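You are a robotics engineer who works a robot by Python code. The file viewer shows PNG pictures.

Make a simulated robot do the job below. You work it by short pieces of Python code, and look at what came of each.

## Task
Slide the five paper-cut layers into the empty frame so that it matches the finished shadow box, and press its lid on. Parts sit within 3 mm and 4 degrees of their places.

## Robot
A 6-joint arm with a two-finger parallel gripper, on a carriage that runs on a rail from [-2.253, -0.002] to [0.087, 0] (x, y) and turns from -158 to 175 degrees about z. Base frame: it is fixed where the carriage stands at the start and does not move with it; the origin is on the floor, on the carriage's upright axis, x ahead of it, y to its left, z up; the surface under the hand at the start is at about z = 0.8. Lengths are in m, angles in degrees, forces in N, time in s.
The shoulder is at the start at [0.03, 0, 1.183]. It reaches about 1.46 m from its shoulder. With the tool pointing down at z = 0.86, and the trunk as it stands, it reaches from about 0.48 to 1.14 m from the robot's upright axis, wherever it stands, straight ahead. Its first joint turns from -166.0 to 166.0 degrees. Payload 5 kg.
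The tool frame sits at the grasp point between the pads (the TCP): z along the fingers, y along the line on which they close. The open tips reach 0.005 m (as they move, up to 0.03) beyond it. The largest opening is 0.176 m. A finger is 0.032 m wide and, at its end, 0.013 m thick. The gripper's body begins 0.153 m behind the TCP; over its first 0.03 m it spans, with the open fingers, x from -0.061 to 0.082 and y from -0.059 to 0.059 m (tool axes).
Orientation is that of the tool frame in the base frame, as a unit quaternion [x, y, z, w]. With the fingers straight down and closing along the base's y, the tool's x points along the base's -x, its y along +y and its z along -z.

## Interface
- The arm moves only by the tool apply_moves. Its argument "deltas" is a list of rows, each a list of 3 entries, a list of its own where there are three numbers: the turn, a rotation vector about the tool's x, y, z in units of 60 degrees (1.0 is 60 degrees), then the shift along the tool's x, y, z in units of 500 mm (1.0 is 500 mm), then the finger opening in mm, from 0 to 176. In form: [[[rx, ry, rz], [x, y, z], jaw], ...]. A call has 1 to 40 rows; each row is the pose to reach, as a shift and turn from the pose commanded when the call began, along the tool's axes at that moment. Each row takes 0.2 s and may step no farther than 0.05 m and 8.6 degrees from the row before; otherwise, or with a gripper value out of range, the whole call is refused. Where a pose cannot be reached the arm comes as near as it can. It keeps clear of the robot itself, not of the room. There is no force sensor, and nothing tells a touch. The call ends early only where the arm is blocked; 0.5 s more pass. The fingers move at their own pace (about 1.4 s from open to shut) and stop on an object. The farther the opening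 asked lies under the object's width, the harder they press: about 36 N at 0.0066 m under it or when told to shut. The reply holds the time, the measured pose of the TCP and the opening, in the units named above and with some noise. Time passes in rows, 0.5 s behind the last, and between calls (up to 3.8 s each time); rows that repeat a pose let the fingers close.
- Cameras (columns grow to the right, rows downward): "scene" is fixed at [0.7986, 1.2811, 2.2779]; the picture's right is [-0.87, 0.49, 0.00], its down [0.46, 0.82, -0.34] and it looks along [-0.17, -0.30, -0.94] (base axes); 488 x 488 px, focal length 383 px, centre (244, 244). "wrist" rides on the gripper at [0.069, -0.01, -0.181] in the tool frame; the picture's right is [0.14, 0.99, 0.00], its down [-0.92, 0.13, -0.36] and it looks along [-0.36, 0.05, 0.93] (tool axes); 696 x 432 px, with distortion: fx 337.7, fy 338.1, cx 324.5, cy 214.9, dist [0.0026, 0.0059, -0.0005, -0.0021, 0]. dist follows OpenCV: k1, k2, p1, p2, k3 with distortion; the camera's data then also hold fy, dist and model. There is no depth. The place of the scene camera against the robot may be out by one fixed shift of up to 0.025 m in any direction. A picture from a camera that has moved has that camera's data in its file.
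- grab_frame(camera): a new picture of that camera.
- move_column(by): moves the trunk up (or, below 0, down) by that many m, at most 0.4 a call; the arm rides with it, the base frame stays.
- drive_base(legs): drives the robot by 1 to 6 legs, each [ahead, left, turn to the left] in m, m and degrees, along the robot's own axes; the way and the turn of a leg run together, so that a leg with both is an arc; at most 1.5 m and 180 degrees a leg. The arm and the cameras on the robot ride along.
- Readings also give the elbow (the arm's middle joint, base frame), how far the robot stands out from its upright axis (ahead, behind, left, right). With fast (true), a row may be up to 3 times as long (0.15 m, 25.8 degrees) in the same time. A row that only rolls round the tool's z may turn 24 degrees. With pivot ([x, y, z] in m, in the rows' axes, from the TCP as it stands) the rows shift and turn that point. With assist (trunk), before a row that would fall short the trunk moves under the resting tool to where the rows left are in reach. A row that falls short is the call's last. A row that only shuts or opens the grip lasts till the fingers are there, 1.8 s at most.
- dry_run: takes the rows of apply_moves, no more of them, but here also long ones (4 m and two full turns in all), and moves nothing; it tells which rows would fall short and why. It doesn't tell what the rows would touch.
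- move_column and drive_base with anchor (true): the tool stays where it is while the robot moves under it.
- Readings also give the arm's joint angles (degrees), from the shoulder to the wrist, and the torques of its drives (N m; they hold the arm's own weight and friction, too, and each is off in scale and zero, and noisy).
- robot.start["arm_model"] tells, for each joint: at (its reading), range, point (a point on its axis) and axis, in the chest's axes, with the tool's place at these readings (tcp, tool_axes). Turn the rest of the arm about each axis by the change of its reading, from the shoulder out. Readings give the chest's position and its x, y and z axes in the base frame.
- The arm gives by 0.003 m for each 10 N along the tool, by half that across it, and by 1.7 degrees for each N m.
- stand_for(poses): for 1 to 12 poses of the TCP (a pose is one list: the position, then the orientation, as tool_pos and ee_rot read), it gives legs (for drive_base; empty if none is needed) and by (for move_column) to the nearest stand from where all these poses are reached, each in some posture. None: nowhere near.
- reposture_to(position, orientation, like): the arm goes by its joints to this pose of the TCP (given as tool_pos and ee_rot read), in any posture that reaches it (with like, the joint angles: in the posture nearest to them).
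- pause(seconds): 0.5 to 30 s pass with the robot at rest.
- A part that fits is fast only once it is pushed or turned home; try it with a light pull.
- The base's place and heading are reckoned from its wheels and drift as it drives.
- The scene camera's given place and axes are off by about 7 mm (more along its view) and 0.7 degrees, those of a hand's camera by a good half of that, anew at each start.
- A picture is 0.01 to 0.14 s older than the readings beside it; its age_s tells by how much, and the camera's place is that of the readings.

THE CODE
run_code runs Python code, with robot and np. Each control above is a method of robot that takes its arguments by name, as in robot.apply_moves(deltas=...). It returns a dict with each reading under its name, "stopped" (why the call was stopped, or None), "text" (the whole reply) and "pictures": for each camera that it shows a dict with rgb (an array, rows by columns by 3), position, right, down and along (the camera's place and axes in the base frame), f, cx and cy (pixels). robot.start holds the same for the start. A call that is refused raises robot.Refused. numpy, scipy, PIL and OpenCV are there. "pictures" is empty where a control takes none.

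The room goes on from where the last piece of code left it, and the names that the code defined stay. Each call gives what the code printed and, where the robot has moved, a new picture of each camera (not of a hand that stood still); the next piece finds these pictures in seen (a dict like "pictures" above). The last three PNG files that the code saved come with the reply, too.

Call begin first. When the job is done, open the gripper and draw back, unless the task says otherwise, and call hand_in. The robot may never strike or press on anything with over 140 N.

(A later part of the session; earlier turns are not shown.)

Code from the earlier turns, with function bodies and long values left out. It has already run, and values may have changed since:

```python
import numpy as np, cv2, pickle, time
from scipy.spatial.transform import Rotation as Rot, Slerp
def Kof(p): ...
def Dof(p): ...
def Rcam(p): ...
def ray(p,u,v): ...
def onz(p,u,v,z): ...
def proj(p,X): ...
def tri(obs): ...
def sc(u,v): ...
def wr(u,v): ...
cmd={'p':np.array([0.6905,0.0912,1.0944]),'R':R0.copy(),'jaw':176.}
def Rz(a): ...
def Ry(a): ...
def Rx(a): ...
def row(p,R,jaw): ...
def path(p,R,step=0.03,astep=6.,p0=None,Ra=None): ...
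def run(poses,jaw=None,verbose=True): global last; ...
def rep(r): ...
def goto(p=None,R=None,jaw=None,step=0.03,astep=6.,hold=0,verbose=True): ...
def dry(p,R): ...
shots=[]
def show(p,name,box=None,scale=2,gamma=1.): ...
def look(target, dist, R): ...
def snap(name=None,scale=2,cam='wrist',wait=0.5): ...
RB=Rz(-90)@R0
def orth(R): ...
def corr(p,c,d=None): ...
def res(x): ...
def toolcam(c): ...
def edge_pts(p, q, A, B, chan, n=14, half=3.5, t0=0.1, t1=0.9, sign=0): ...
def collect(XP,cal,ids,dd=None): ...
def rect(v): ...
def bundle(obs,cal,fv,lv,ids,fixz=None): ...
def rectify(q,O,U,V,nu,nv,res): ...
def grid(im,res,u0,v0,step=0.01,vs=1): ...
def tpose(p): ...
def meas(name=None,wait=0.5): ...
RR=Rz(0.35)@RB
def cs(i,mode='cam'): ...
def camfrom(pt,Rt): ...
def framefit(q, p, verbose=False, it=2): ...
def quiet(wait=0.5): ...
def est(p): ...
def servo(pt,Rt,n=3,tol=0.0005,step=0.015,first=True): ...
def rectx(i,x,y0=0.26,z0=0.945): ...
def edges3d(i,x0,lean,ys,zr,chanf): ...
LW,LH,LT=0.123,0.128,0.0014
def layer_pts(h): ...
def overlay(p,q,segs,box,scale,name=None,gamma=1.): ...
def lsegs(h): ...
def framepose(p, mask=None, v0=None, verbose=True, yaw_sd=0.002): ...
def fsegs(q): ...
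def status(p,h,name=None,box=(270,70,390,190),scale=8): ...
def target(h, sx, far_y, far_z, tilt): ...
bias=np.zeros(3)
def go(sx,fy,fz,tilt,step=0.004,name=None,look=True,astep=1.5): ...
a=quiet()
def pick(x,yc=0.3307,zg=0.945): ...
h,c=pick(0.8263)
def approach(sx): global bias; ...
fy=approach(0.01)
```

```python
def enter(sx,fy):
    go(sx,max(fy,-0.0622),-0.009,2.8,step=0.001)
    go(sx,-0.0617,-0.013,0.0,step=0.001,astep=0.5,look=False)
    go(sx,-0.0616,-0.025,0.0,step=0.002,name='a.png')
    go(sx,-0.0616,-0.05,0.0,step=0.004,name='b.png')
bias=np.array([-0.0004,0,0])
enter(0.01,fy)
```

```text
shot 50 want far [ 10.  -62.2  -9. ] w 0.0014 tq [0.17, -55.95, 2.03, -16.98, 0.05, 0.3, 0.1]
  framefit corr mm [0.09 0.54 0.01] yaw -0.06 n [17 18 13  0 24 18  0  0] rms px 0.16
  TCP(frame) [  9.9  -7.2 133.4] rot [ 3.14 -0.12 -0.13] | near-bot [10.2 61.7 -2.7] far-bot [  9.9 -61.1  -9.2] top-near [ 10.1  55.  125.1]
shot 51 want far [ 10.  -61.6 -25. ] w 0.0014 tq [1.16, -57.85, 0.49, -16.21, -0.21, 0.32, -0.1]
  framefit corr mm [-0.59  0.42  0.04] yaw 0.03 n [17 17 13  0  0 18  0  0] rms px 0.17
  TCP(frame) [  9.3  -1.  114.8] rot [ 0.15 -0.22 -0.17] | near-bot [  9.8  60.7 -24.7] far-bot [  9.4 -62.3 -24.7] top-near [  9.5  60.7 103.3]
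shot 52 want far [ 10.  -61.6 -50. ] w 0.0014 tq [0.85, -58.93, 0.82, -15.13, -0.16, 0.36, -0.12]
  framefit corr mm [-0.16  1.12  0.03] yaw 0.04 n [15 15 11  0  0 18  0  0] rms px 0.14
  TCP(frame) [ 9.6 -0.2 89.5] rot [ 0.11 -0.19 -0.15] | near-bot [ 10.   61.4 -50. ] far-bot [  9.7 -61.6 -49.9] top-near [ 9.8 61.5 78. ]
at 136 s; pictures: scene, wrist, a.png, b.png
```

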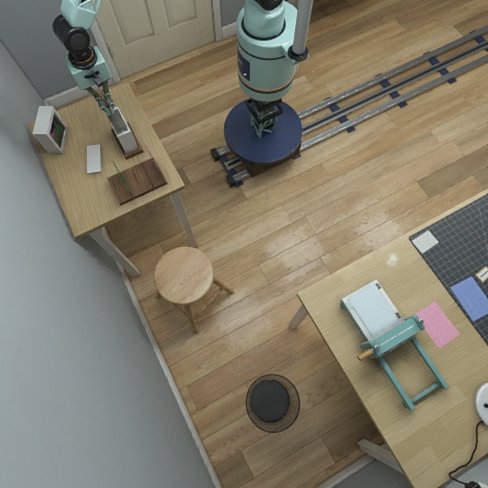

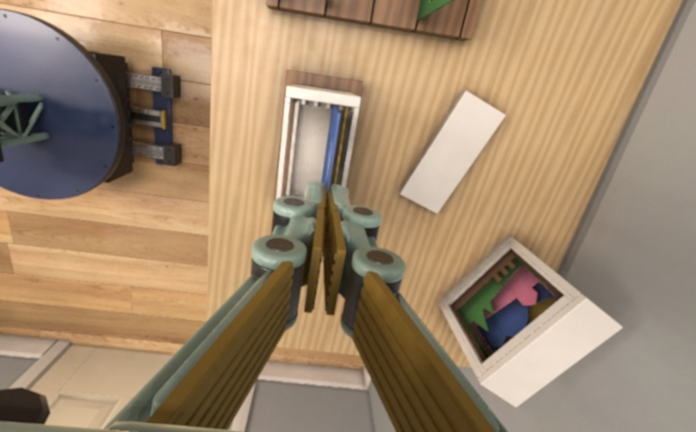

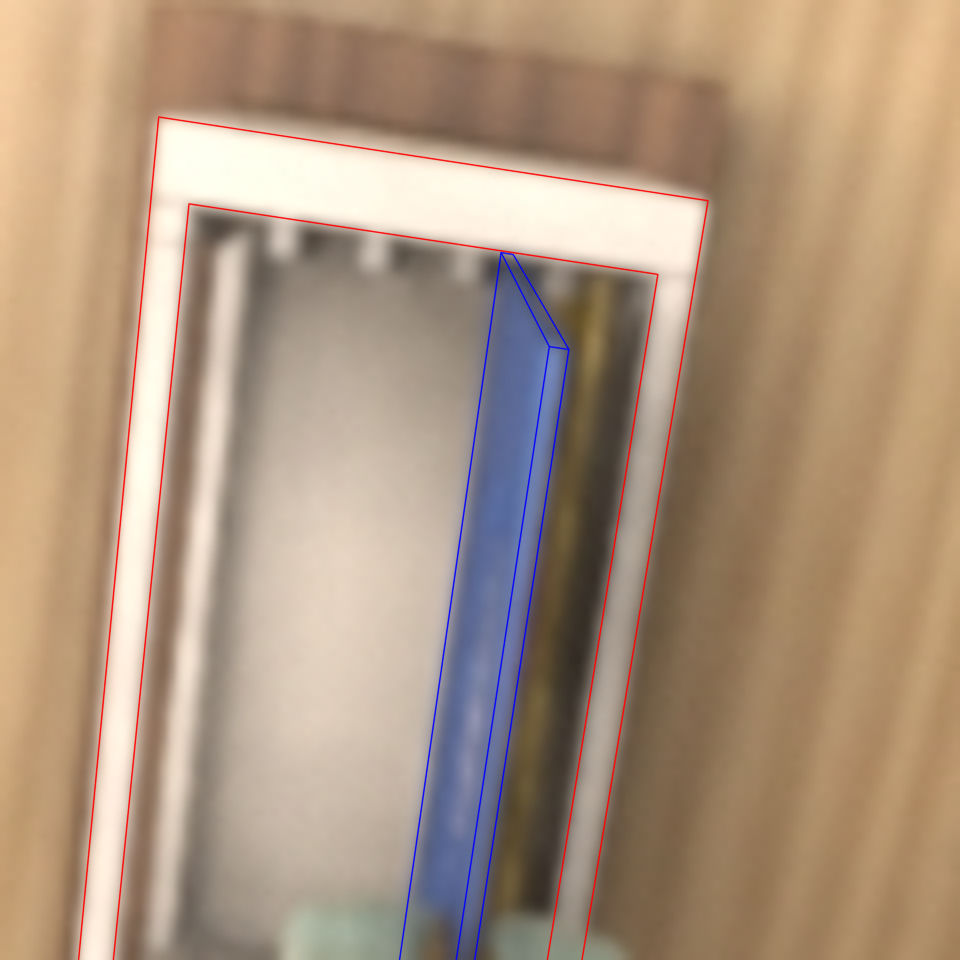

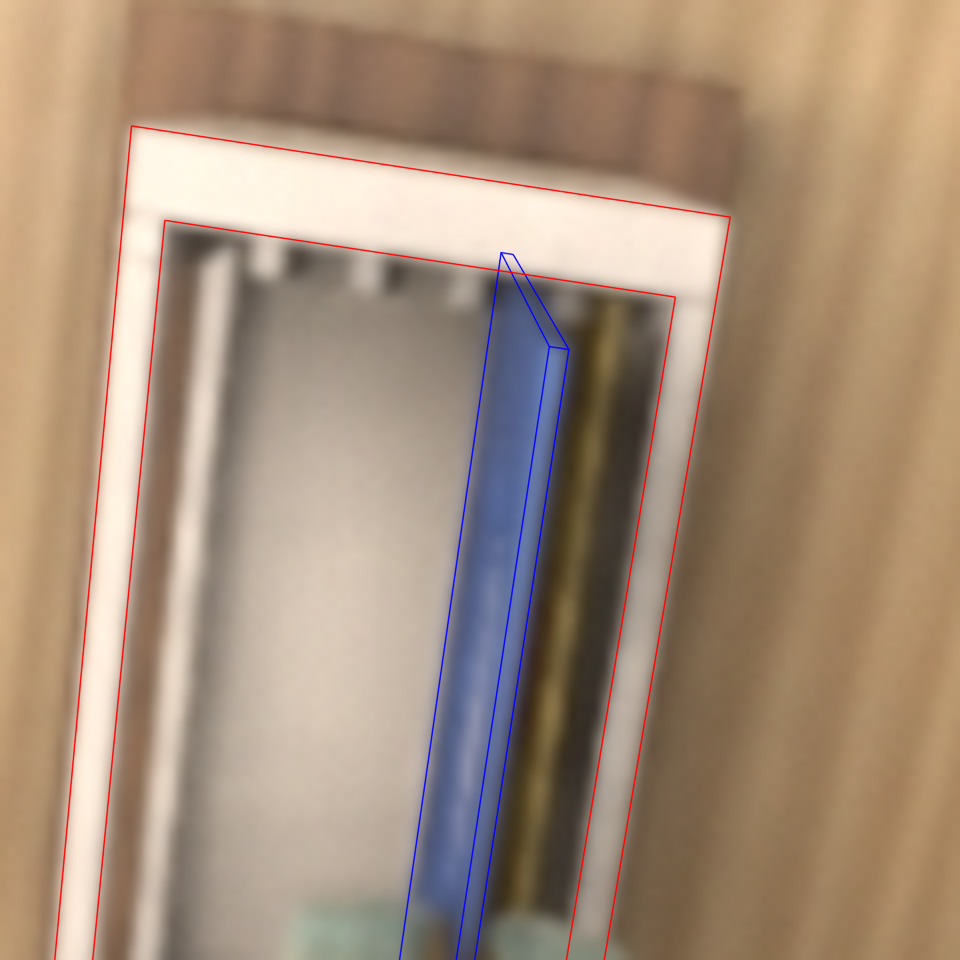

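```python
def finish(sx):
    go(sx,-0.0615,-0.08,0.0,step=0.005,look=False)
    go(sx,-0.0615,0.0275-h[2]-LH,0.0,step=0.004)
    goto(jaw=10,hold=3,verbose=False)
    a=quiet(); print(a['r']['gripper_width']); show(a,'c.png',box=(220,60,420,330),scale=4)
def enter(sx,fy):
    go(sx,fy,-0.0105,3.5,step=0.001)
    go(sx,-0.0617,-0.014,0.0,step=0.001,astep=0.5,look=False)
    go(sx,-0.0616,-0.025,0.0,step=0.002,name='a.png')
    go(sx,-0.0616,-0.05,0.0,step=0.004,name='b.png')
finish(0.01)
h,c=pick(0.7302)
overlay(c,None,lsegs(h),np.array([315,90,355,150]),16,'b.png');
```

```text
shot 53 want far [  10.   -61.5 -112. ] w 0.0014 tq [0.54, -58.46, 0.93, -13.81, -0.17, 0.38, 0.01]
  framefit corr mm [-0.52 -0.3  -0.05] yaw 0.03 n [17 11  9  0  0 19  0  0] rms px 0.13
  TCP(frame) [ 9.9 -0.7 27.4] rot [ 0.09 -0.16 -0.12] | near-bot [  10.2   60.9 -112.2] far-bot [   9.9  -62.1 -112. ] top-near [10.  61.  15.8]
0.0099
shot 55 t 148.1 pos [0.7299, 0.3295, 0.9453] err mm [-0.3 -1.2  0.3] deg [-0.08  0.08  0.14] w 0.024 q [-25.3, 41.9, 0.0, 103.0, -0.2, 35.3, 115.0]
   cam-based [0.7298 0.3305 0.945 ] err [-0.4 -0.2  0. ] [-0.12  0.11  0.11]
shot 56 t 151.0 pos [0.73, 0.3295, 0.9452] err mm [-0.2 -1.2  0.2] deg [-0.16 -0.   -0.19] w 0.001 q [-25.3, 41.8, 0.0, 103.0, -0.2, 35.2, 115.2]
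   cam-based [0.7298 0.3305 0.9449] err [-0.4 -0.2 -0.1] [-0.12  0.05 -0.04]
shot 57 t 155.1 pos [0.7293, 0.33, 1.1108] err mm [-0.9 -0.7  0.8] deg [-0.08  0.08  0.05] w 0.001 q [-25.3, 32.1, 0.0, 97.6, -0.1, 50.4, 115.0]
   cam-based [0.7289 0.3309 1.1103] err [-1.3  0.2  0.3] [-0.02  0.09  0.08]
h0 [0.0002 0.     0.012  0.     0.1194 0.    ]
at 155 s; pictures: scene, wrist, c.png, a.png, b.png
```

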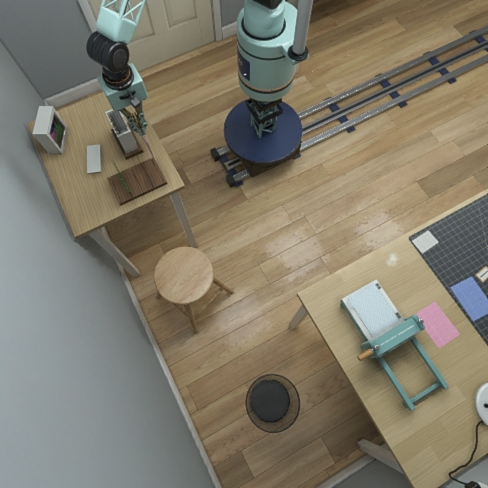

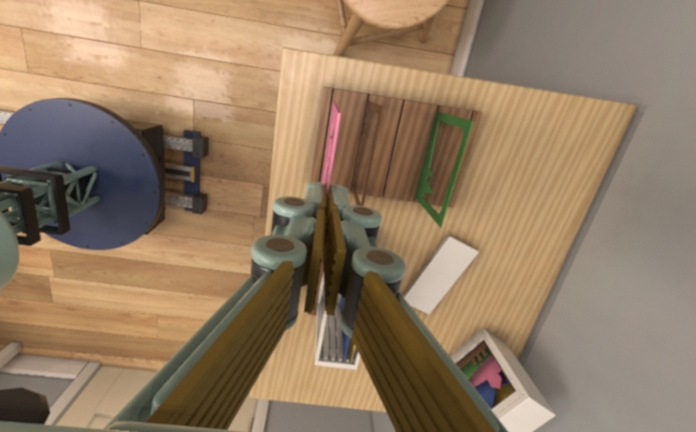

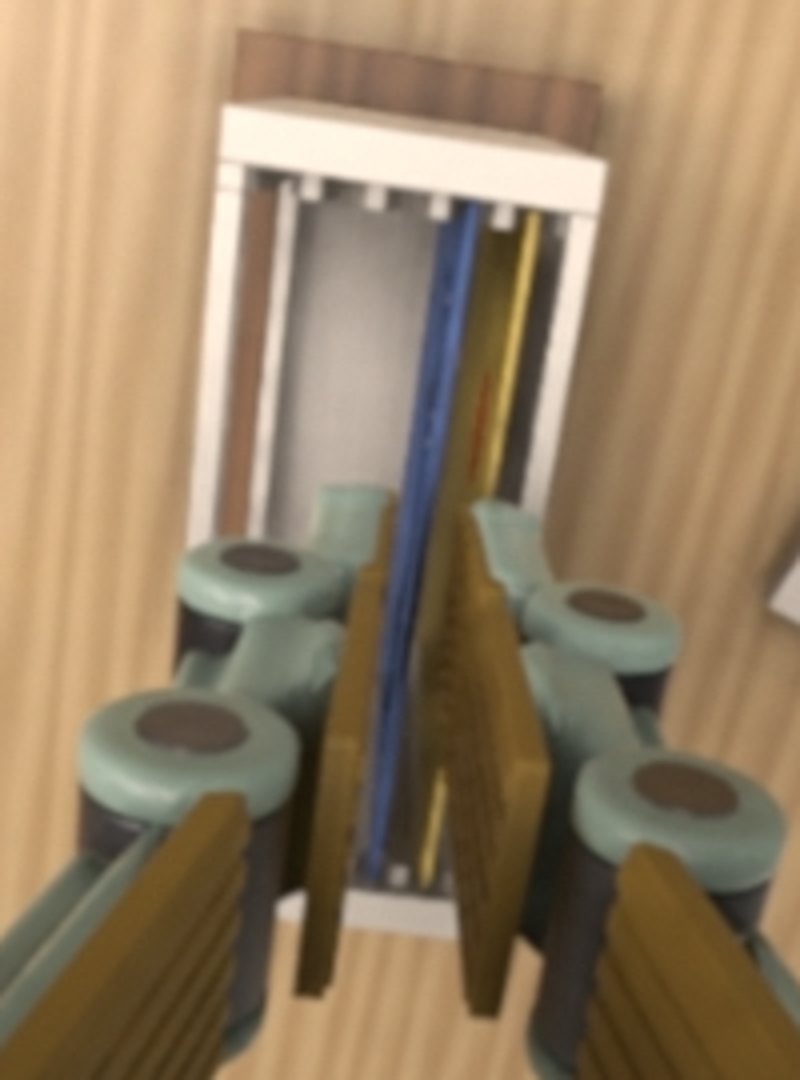

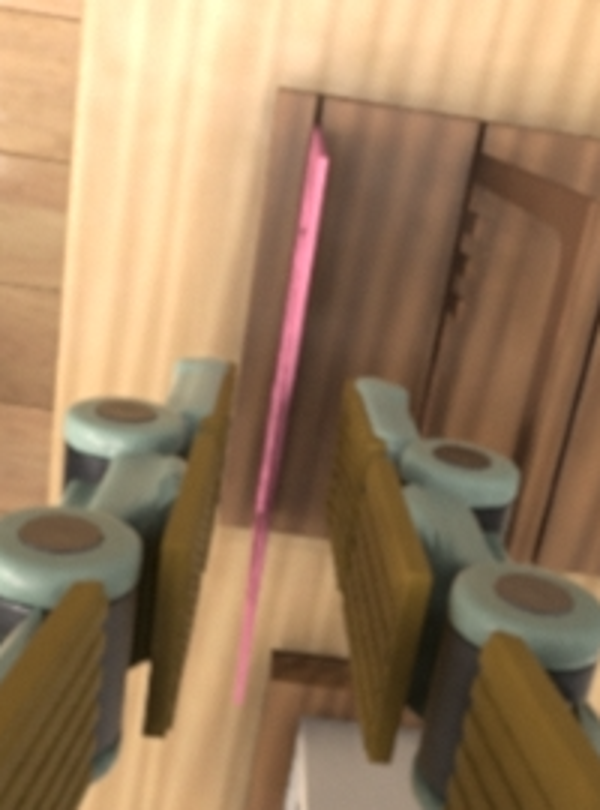

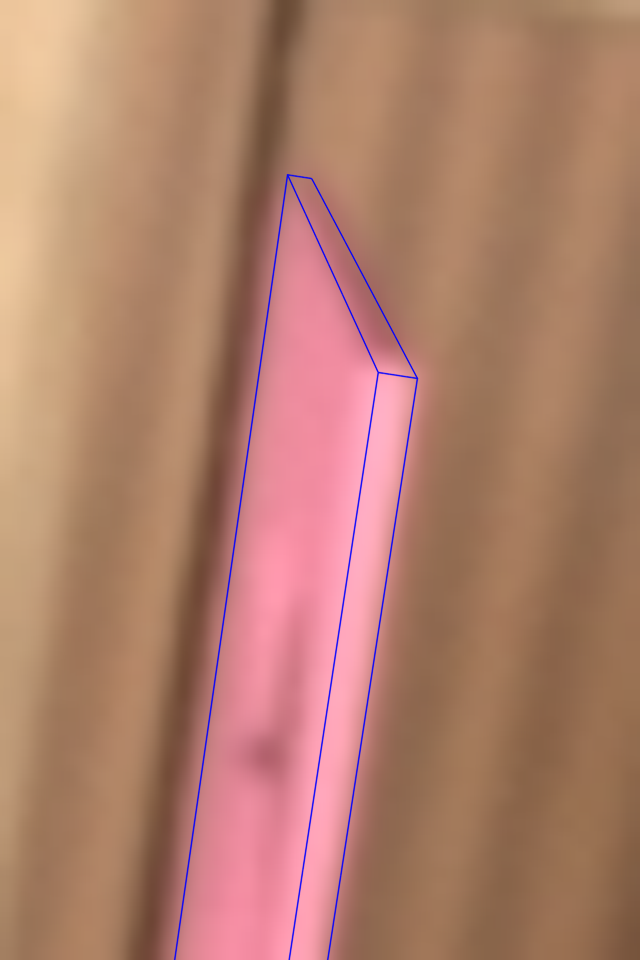

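```python
h[0]=0.0005; h[3]=0.2
fy=approach(0.0); print(fy)
```

```text
shot 58 want far [  0. -59.   4.] w 0.001 tq [0.27, -54.73, 0.06, -16.55, 0.05, 0.35, -0.14]
  framefit corr mm [-0.13  0.02 -0.12] yaw 0.05 n [18 11 14  0 24 17  0  0] rms px 0.16
  TCP(frame) [  0.6  -7.1 147.4] rot [ 3.29 -0.35  0.13] | near-bot [ 0.8 63.1 11.3] far-bot [  1.1 -59.7   4. ] top-near [  0.5  55.5 139.1]
shot 59 want far [  0. -62.  -3.] w 0.001 tq [1.41, -55.92, 1.03, -16.33, 0.12, 0.1, 0.02]
  framefit corr mm [-0.2  -0.15 -0.12] yaw 0.1 n [18 10 14  0 24 19  0  0] rms px 0.18
  TCP(frame) [  0.  -10.3 139.4] rot [ 3.24 -0.42  0.09] | near-bot [ 0.5 59.8  3.2] far-bot [  0.7 -63.   -4. ] top-near [ -0.   52.3 131. ]
-0.062
at 163 s; pictures: scene, wrist, a.png
```

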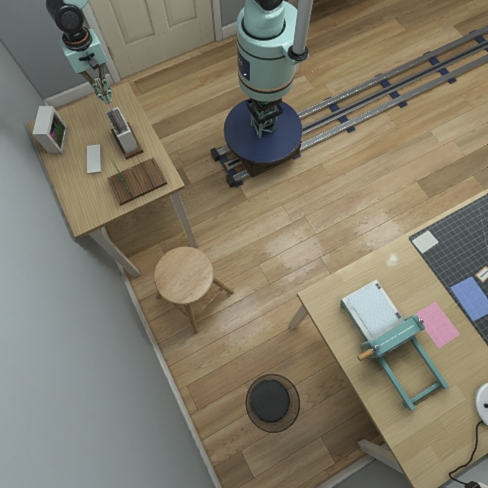

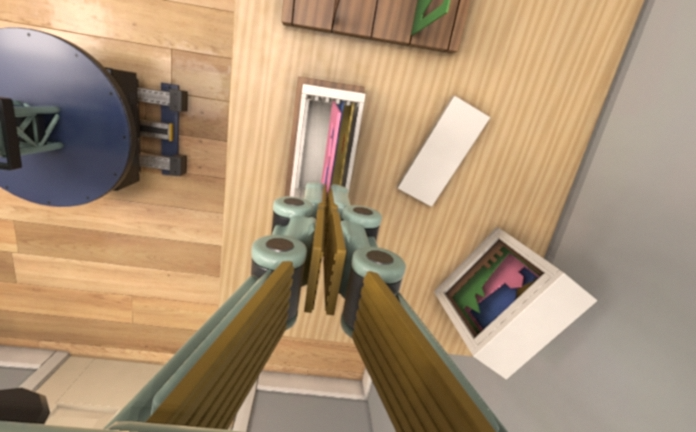

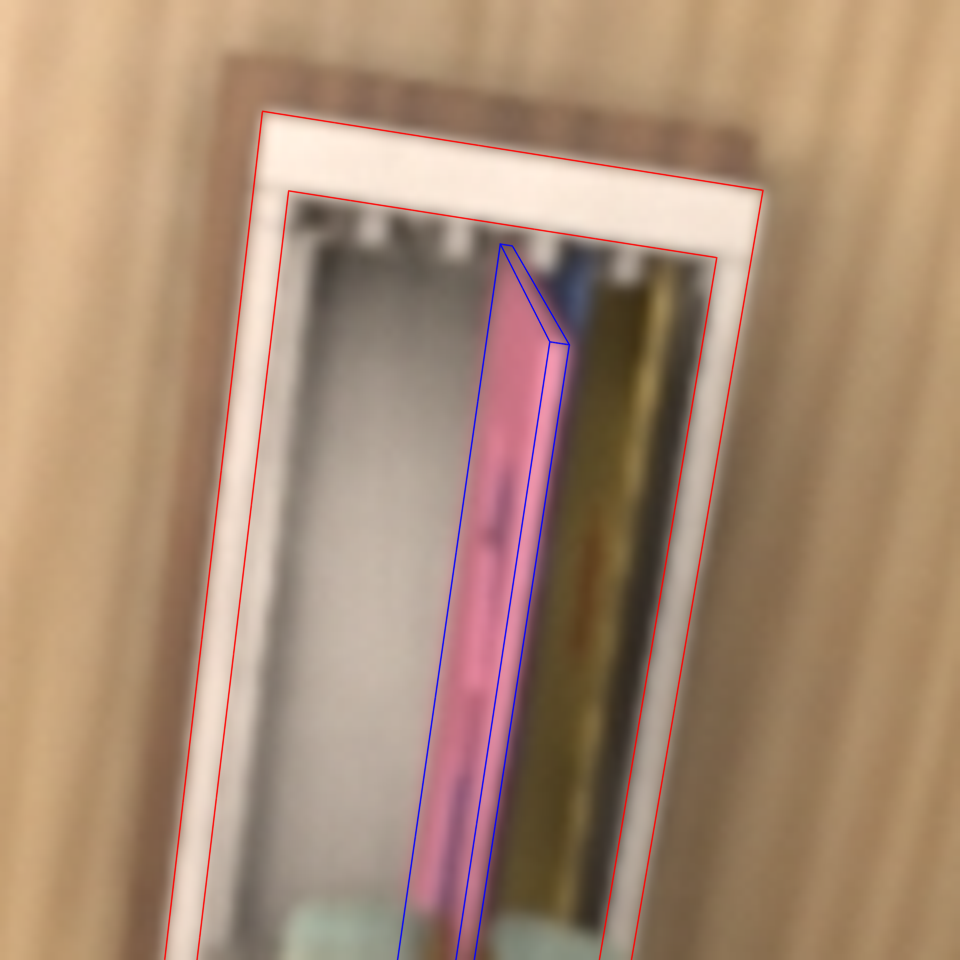

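```python
overlay(shots[59],None,lsegs(h),np.array([315,90,355,130]),16,'b.png');overlay(shots[58],None,lsegs(h),np.array([315,90,355,130]),16,'c.png')
go(0.0,-0.0614,-0.003,3.5,step=0.001,name='a.png');
```

```text
shot 60 want far [  0.  -61.4  -3. ] w 0.001 tq [0.21, -55.74, 0.25, -17.1, -0.06, 0.03, 0.02]
  framefit corr mm [-0.11 -0.19 -0.13] yaw 0.13 n [18 12 14  0 24 19  0  0] rms px 0.17
  TCP(frame) [  0.  -10.3 139.3] rot [ 3.24 -0.42  0.12] | near-bot [ 0.5 59.8  3.1] far-bot [  0.7 -63.   -4.1] top-near [ -0.   52.3 130.9]
at 163 s; pictures: scene, wrist, b.png, c.png, a.png
```

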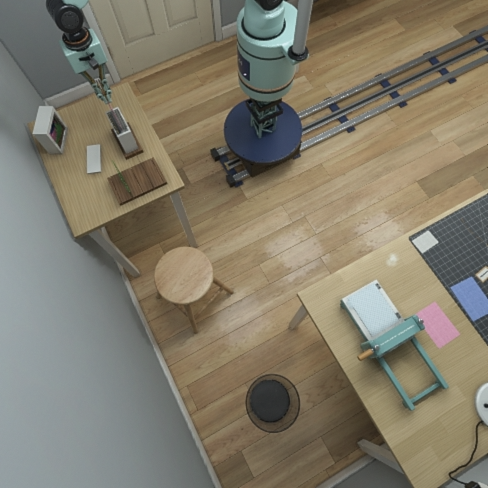

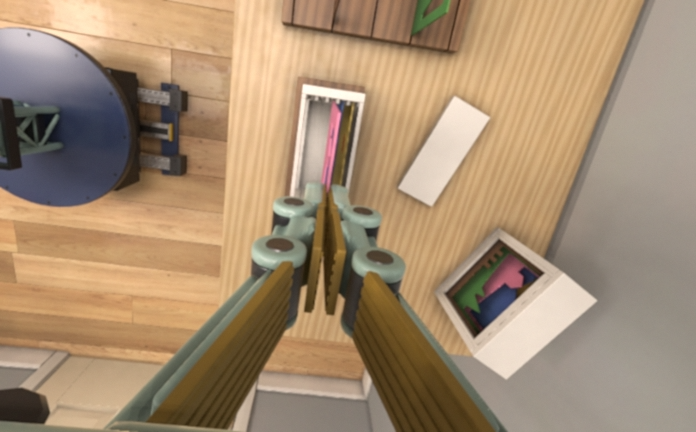

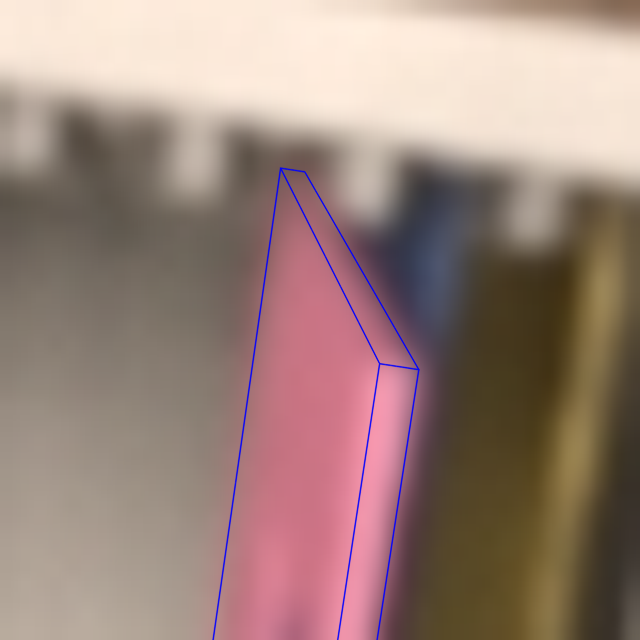

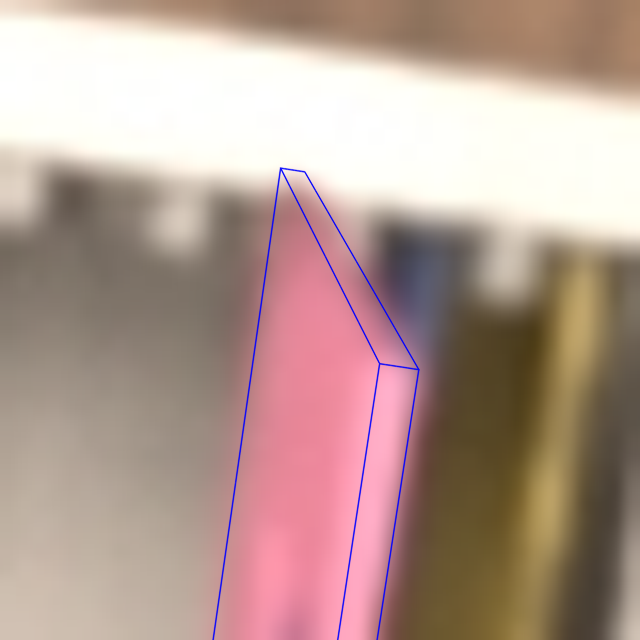

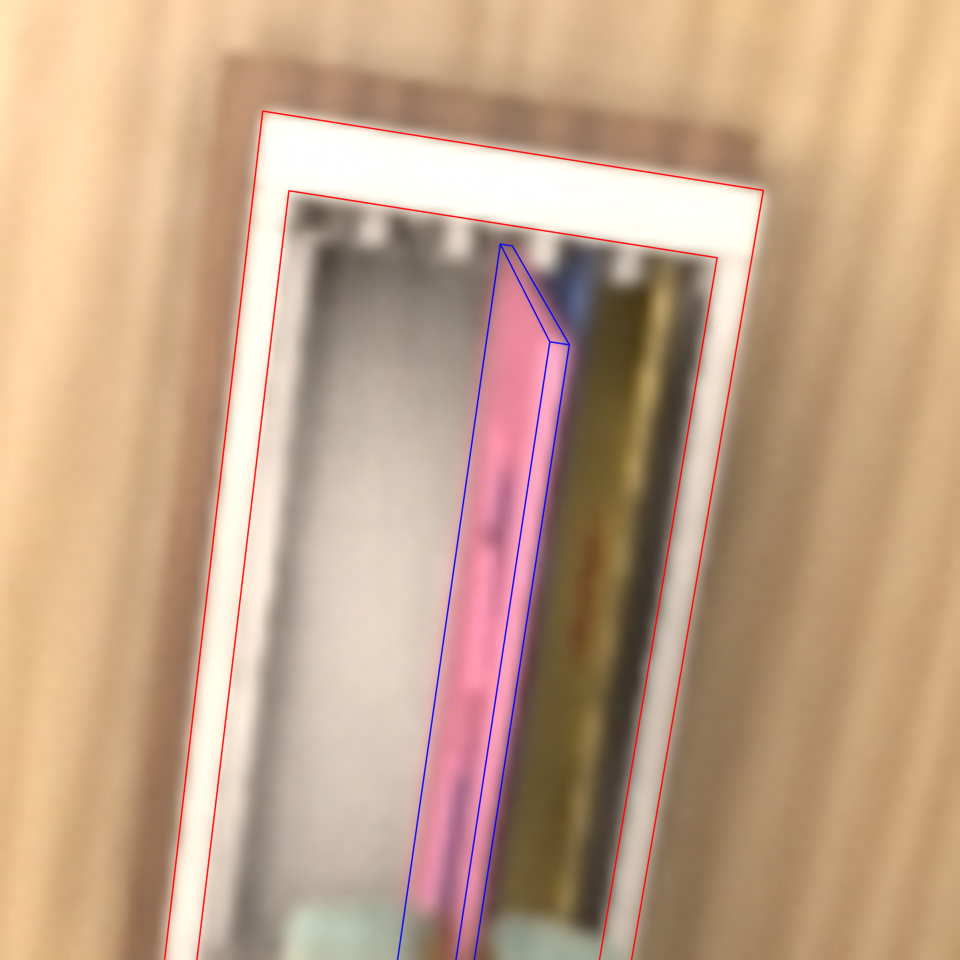

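```python
go(0.0,-0.0595,-0.003,3.5,step=0.001)
Wp,pt,Rt=go(0.0,-0.0610,-0.003,3.5,step=0.0005,name='a.png');
```

```text
shot 61 want far [  0.  -59.5  -3. ] w 0.001 tq [-0.08, -56.54, 1.16, -16.85, -0.01, 0.34, 0.0]
  framefit corr mm [ 0.96  0.62 -0.1 ] yaw 0.02 n [17  9 14  0 24 18  0  0] rms px 0.16
  TCP(frame) [  0.2  -7.9 140.1] rot [ 3.21 -0.39  0.12] | near-bot [ 0.5 62.1  3.9] far-bot [  0.8 -60.7  -3.2] top-near [  0.1  54.7 131.7]
shot 62 want far [  0. -61.  -3.] w 0.001 tq [-0.73, -57.19, 0.95, -17.06, 0.09, 0.15, -0.08]
  framefit corr mm [ 1.13  0.08 -0.06] yaw 0.06 n [18 13 14  0 24 19  0  0] rms px 0.17
  TCP(frame) [  0.9  -9.3 139.4] rot [ 3.17 -0.31  0.14] | near-bot [ 1.  60.6  3.2] far-bot [  1.3 -62.2  -3.9] top-near [  0.8  53.3 130.9]
at 166 s; pictures: scene, wrist, a.png
```

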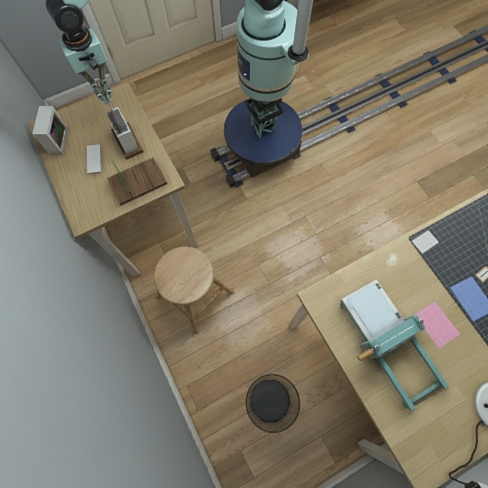

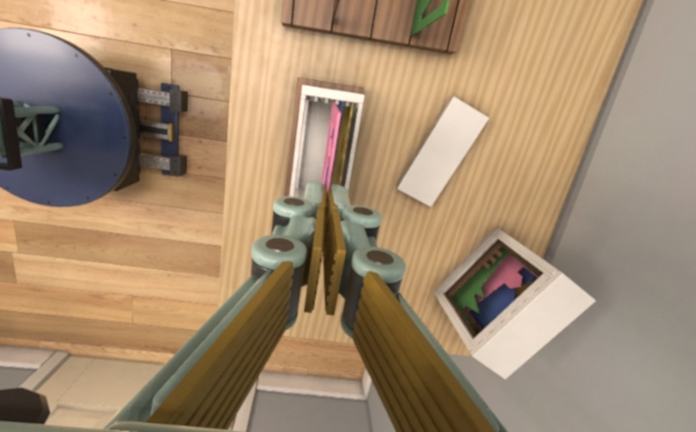

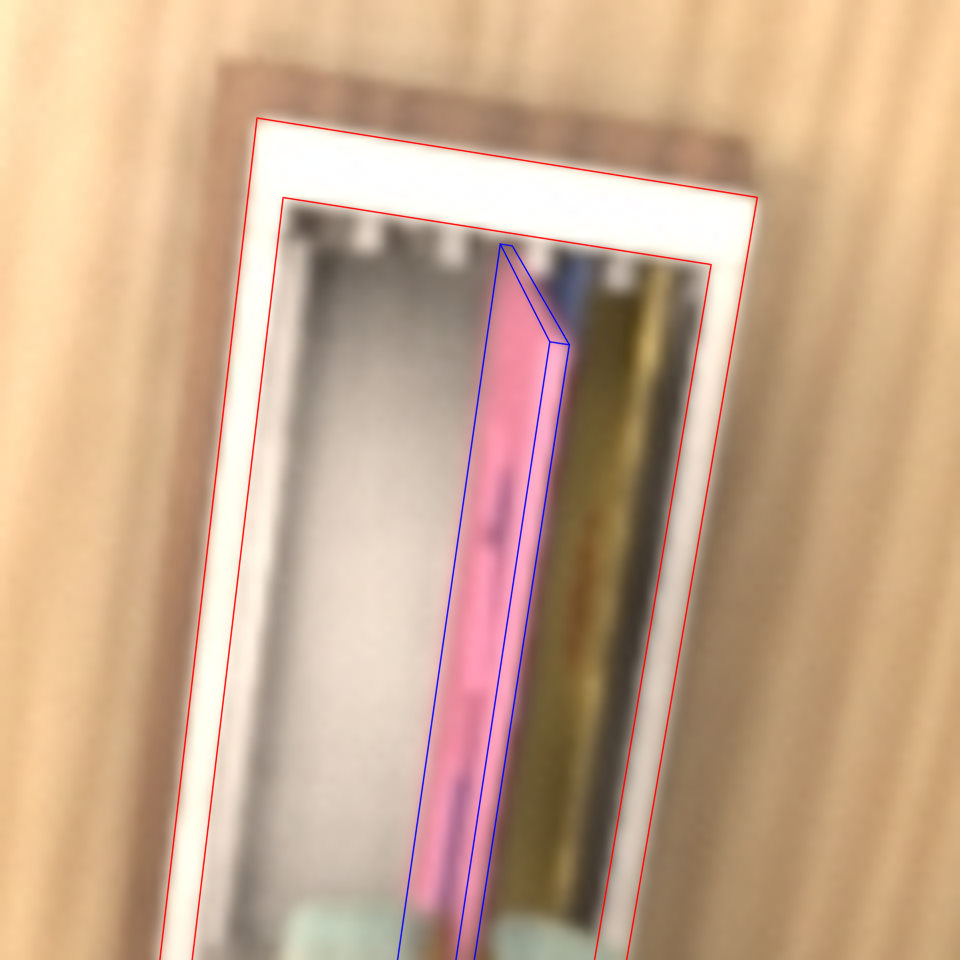

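```python
bias=np.array([-0.0003,0.0003,0])
enter(0.0,-0.0611)
```

```text
shot 63 want far [  0.  -61.1 -10.5] w 0.001 tq [0.5, -55.55, 1.2, -17.0, -0.06, 0.31, 0.1]
  framefit corr mm [ 0.09  0.14 -0.15] yaw -0.04 n [17 18 14  0 24 19  0  0] rms px 0.21
  TCP(frame) [  0.8  -8.7 132.1] rot [ 3.2  -0.38  0.08] | near-bot [ 1.2 61.3 -4.1] far-bot [  1.4 -61.5 -11.2] top-near [  0.8  53.9 123.7]
shot 64 want far [  0.  -61.6 -25. ] w 0.001 tq [0.65, -56.11, 1.04, -16.97, -0.11, 0.38, 0.06]
  framefit corr mm [ 0.05 -0.03 -0.14] yaw -0.02 n [16 16 13  0  0 19  0  0] rms px 0.21
  TCP(frame) [  0.1  -0.1 115. ] rot [-0.12 -0.21  0.05] | near-bot [  0.1  61.8 -25.1] far-bot [  0.2 -61.2 -25.1] top-near [  0.   61.8 102.9]
shot 65 want far [  0.  -61.6 -50. ] w 0.001 tq [-0.1, -58.3, -0.29, -15.49, -0.19, 0.35, 0.05]
  framefit corr mm [ 0.   -0.08 -0.24] yaw -0.05 n [15 15 13  0  0 19  0  0] rms px 0.17
  TCP(frame) [ 0.4 -0.5 89.6] rot [-0.06 -0.26  0.01] | near-bot [  0.6  61.7 -50.4] far-bot [  0.6 -61.3 -50.5] top-near [ 0.4 61.5 77.6]
at 175 s; pictures: scene, wrist, a.png, b.png
```

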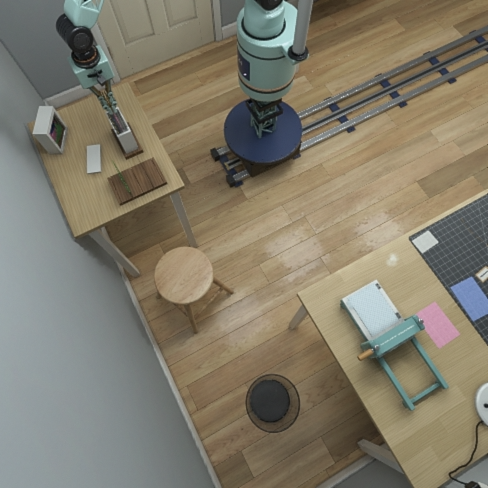

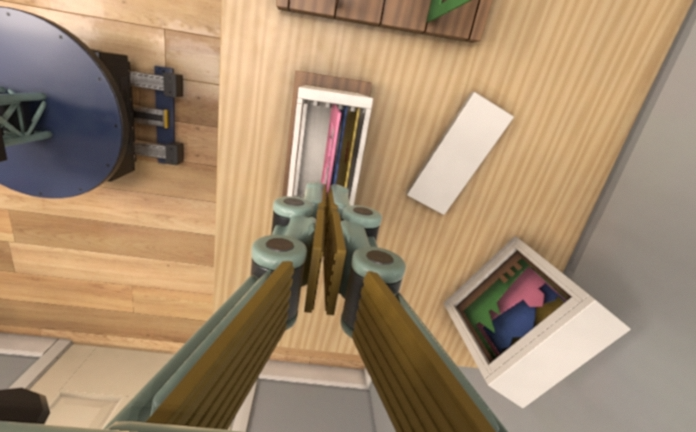

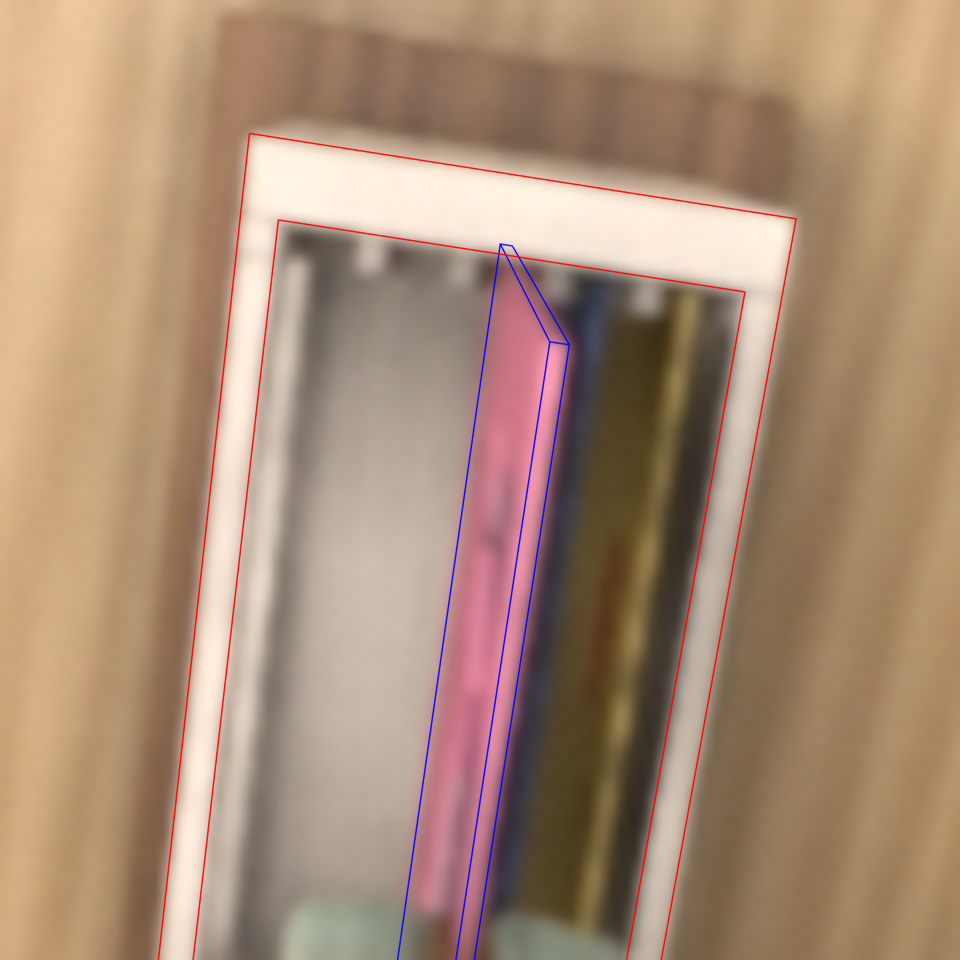

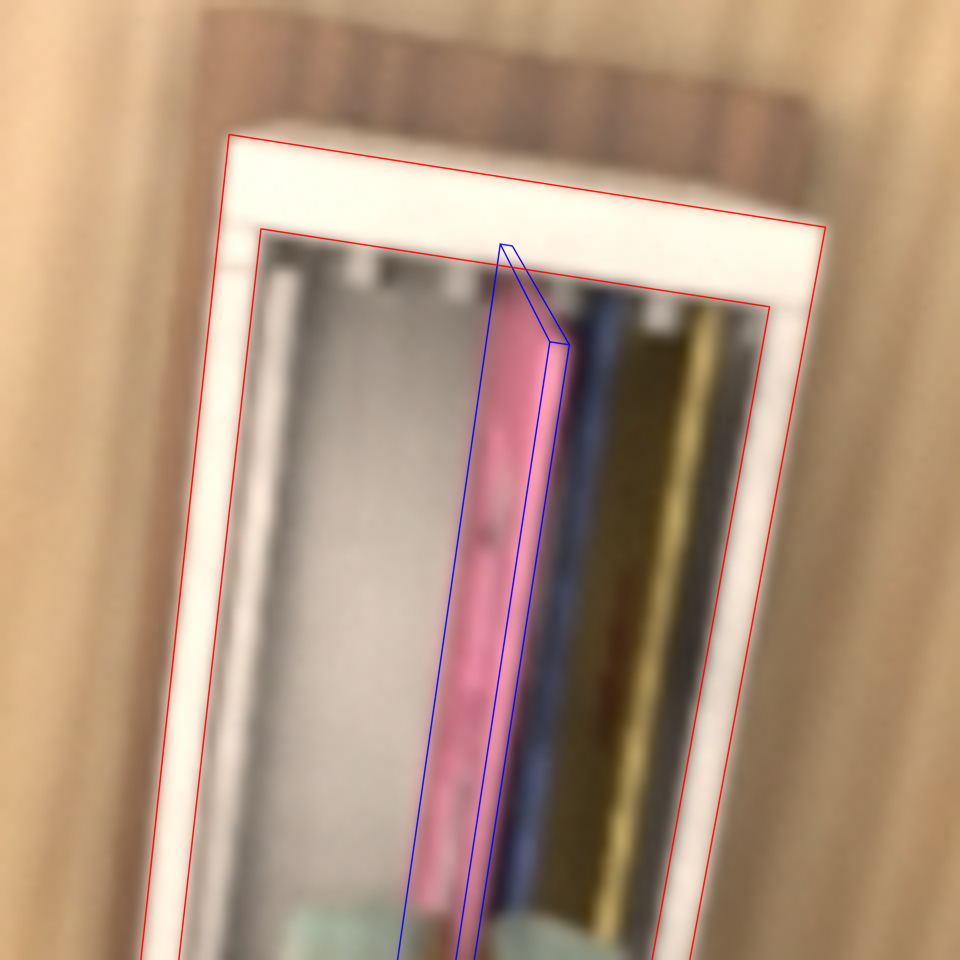

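```python
bias=np.array([-0.0003,0.0,0])
finish(0.0)
h,c=pick(0.8743)
overlay(c,None,lsegs(h),np.array([315,90,355,150]),16,'b.png');
```

```text
shot 66 want far [   0.   -61.5 -112.5] w 0.001 tq [0.63, -58.29, 1.37, -14.93, -0.05, 0.21, 0.07]
  framefit corr mm [0.45 0.19 0.1 ] yaw -0.21 n [11 11 11  0  0 19  0  0] rms px 0.16
  TCP(frame) [ 0.1 -0.5 27.2] rot [-0.14 -0.26 -0.08] | near-bot [   0.4   61.5 -112.9] far-bot [   0.2  -61.5 -112.8] top-near [ 0.2 61.5 15.1]
0.01
shot 68 t 187.6 pos [0.8746, 0.3304, 0.9448] err mm [ 0.3 -0.3 -0.2] deg [ 0.08 -0.24 -0.19] w 0.0238 q [-21.4, 50.4, 0.0, 82.1, -0.1, 47.3, 111.2]
   cam-based [0.8752 0.3281 0.9439] err [ 0.9 -2.6 -1.1] [-0.02 -0.2  -0.15]
shot 69 t 190.4 pos [0.8744, 0.3304, 0.9447] err mm [ 0.1 -0.3 -0.3] deg [ 0.   -0.16 -0.19] w 0.0012 q [-21.4, 50.5, 0.0, 82.1, -0.1, 47.4, 111.2]
   cam-based [0.8751 0.33   0.9444] err [ 0.8 -0.7 -0.6] [-0.04 -0.07 -0.09]
shot 70 t 194.6 pos [0.8749, 0.3293, 1.1092] err mm [ 0.6 -1.4 -0.8] deg [-0.16  0.16 -0.03] w 0.0012 q [-21.4, 42.8, 0.0, 76.0, 0.0, 61.3, 111.1]
   cam-based [0.8751 0.3298 1.1103] err [ 0.8 -0.9  0.3] [-0.09  0.19 -0.1 ]
h0 [0.0002 0.     0.0113 0.     0.0392 0.    ]
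at 195 s; pictures: scene, wrist, c.png, a.png, b.png
```

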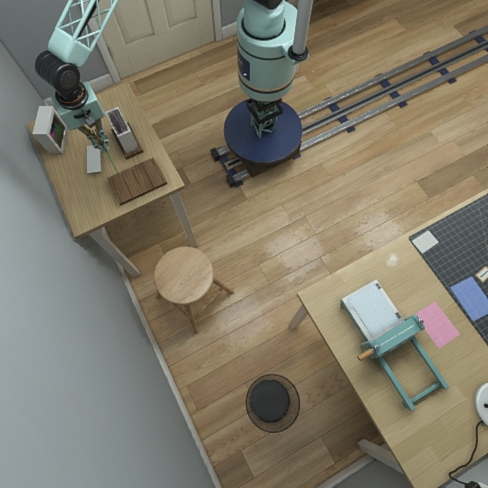

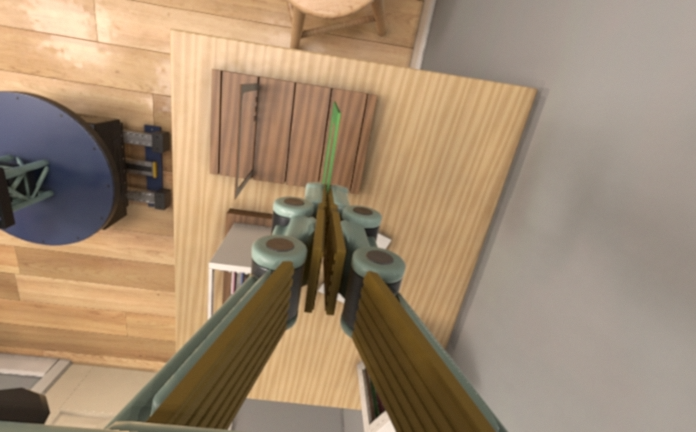

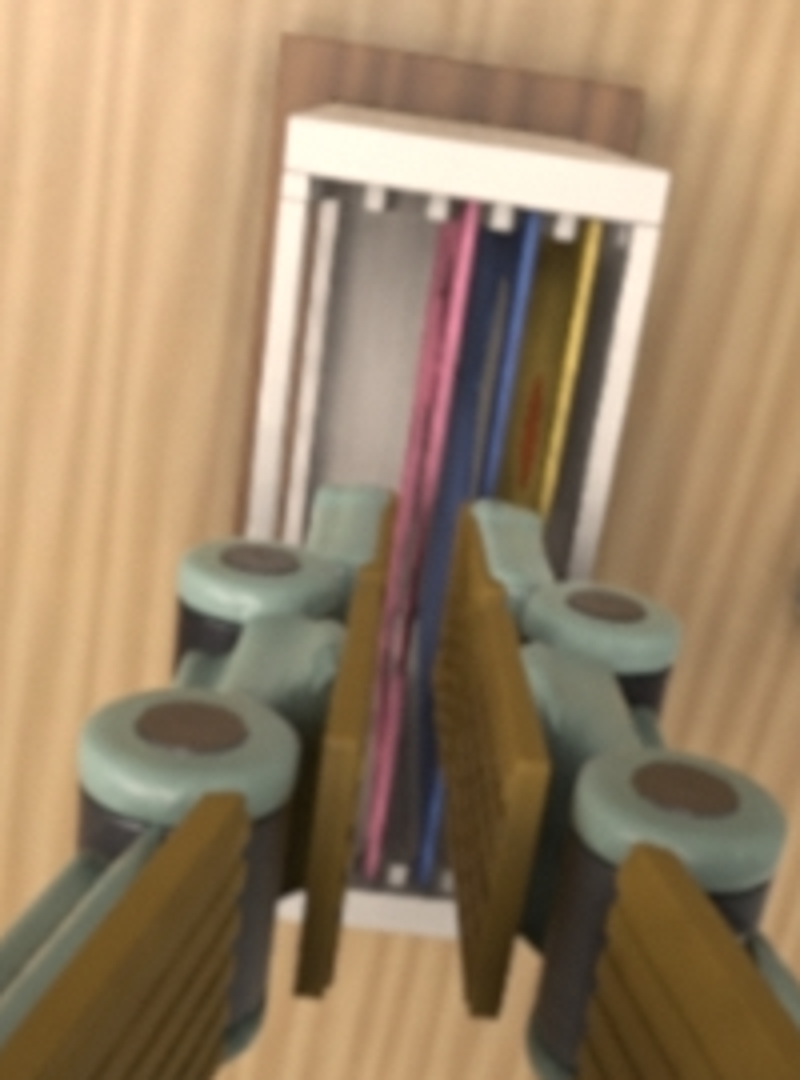

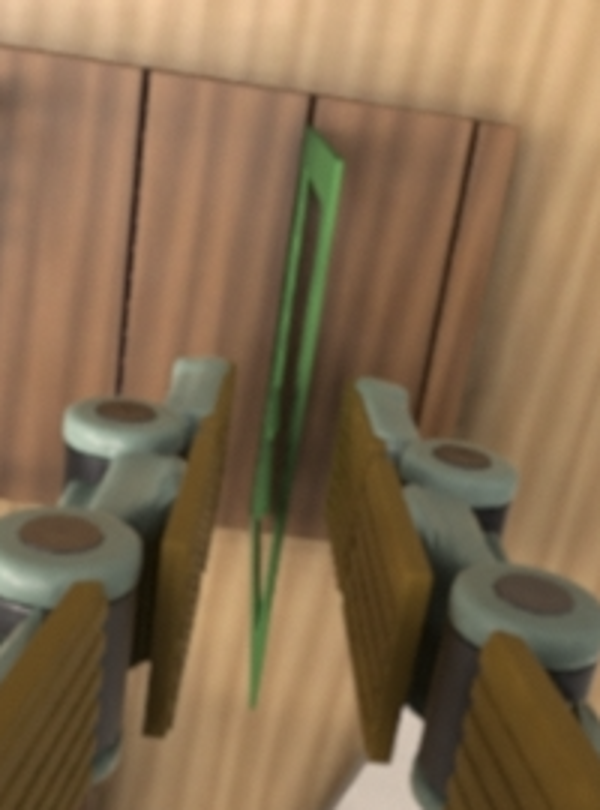

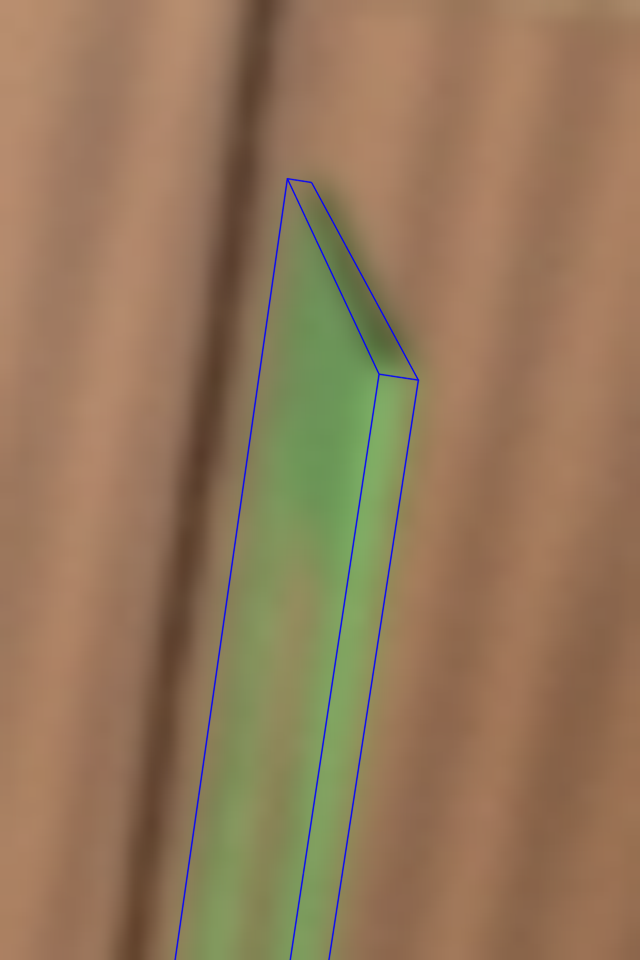

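```python
def approach(sx):
    global bias
    bias=np.array([-0.0003,0,0])
    p,R=target(h,sx,-0.059,0.022,3.5)
    goto(p,R,step=0.02,verbose=False)
    go(sx,-0.059,0.010,3.5,step=0.005,look=False)
    Wp,pt,Rt=go(sx,-0.059,0.004,3.5,step=0.003)
    ex=(Wp[1][0]+Wp[2][0])/2-sx; ey=Wp[2][1]+0.059
    assert abs(ex)<0.002 and abs(ey)<0.0018,(ex,ey)
    go(sx,-0.059,-0.003,3.5,step=0.002,look=False)
    fy=-0.0618-ey
    for k in range(3):
        Wp,pt,Rt=go(sx,fy,-0.003,3.5,step=0.001,name='a.png')
        if Wp[1][1]<0.0613: break
        fy-=min(0.0006,Wp[1][1]-0.061)
    return fy
h[0]=0.0004; h[3]=-0.15
fy=approach(-0.01); print(fy)
```

```text
shot 71 want far [-10. -59.   4.] w 0.0012 tq [0.09, -56.27, 1.38, -17.46, -0.05, 0.2, -0.02]
  framefit corr mm [ 0.26  0.92 -0.02] yaw -0.11 n [14 15 17  0 24 17  0  0] rms px 0.26
  TCP(frame) [ -9.9  -6.5 146.8] rot [ 3.34 -0.03  0.04] | near-bot [-9.5 63.5 11.4] far-bot [ -9.4 -59.3   4.2] top-near [ -9.9  55.9 139.2]
shot 72 want far [-10.  -61.5  -3. ] w 0.0012 tq [0.61, -55.41, 1.04, -16.01, -0.06, 0.22, -0.2]
  framefit corr mm [-0.77  0.25 -0.03] yaw -0.1 n [14 15 17  0 24 19  0  0] rms px 0.24
  TCP(frame) [ -9.5  -9.6 139.4] rot [ 3.39 -0.01  0.06] | near-bot [-9.2 60.5  4.1] far-bot [ -9.1 -62.3  -3.3] top-near [ -9.6  52.9 131.8]
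-0.0614942500800555
at 203 s; pictures: scene, wrist, a.png
```

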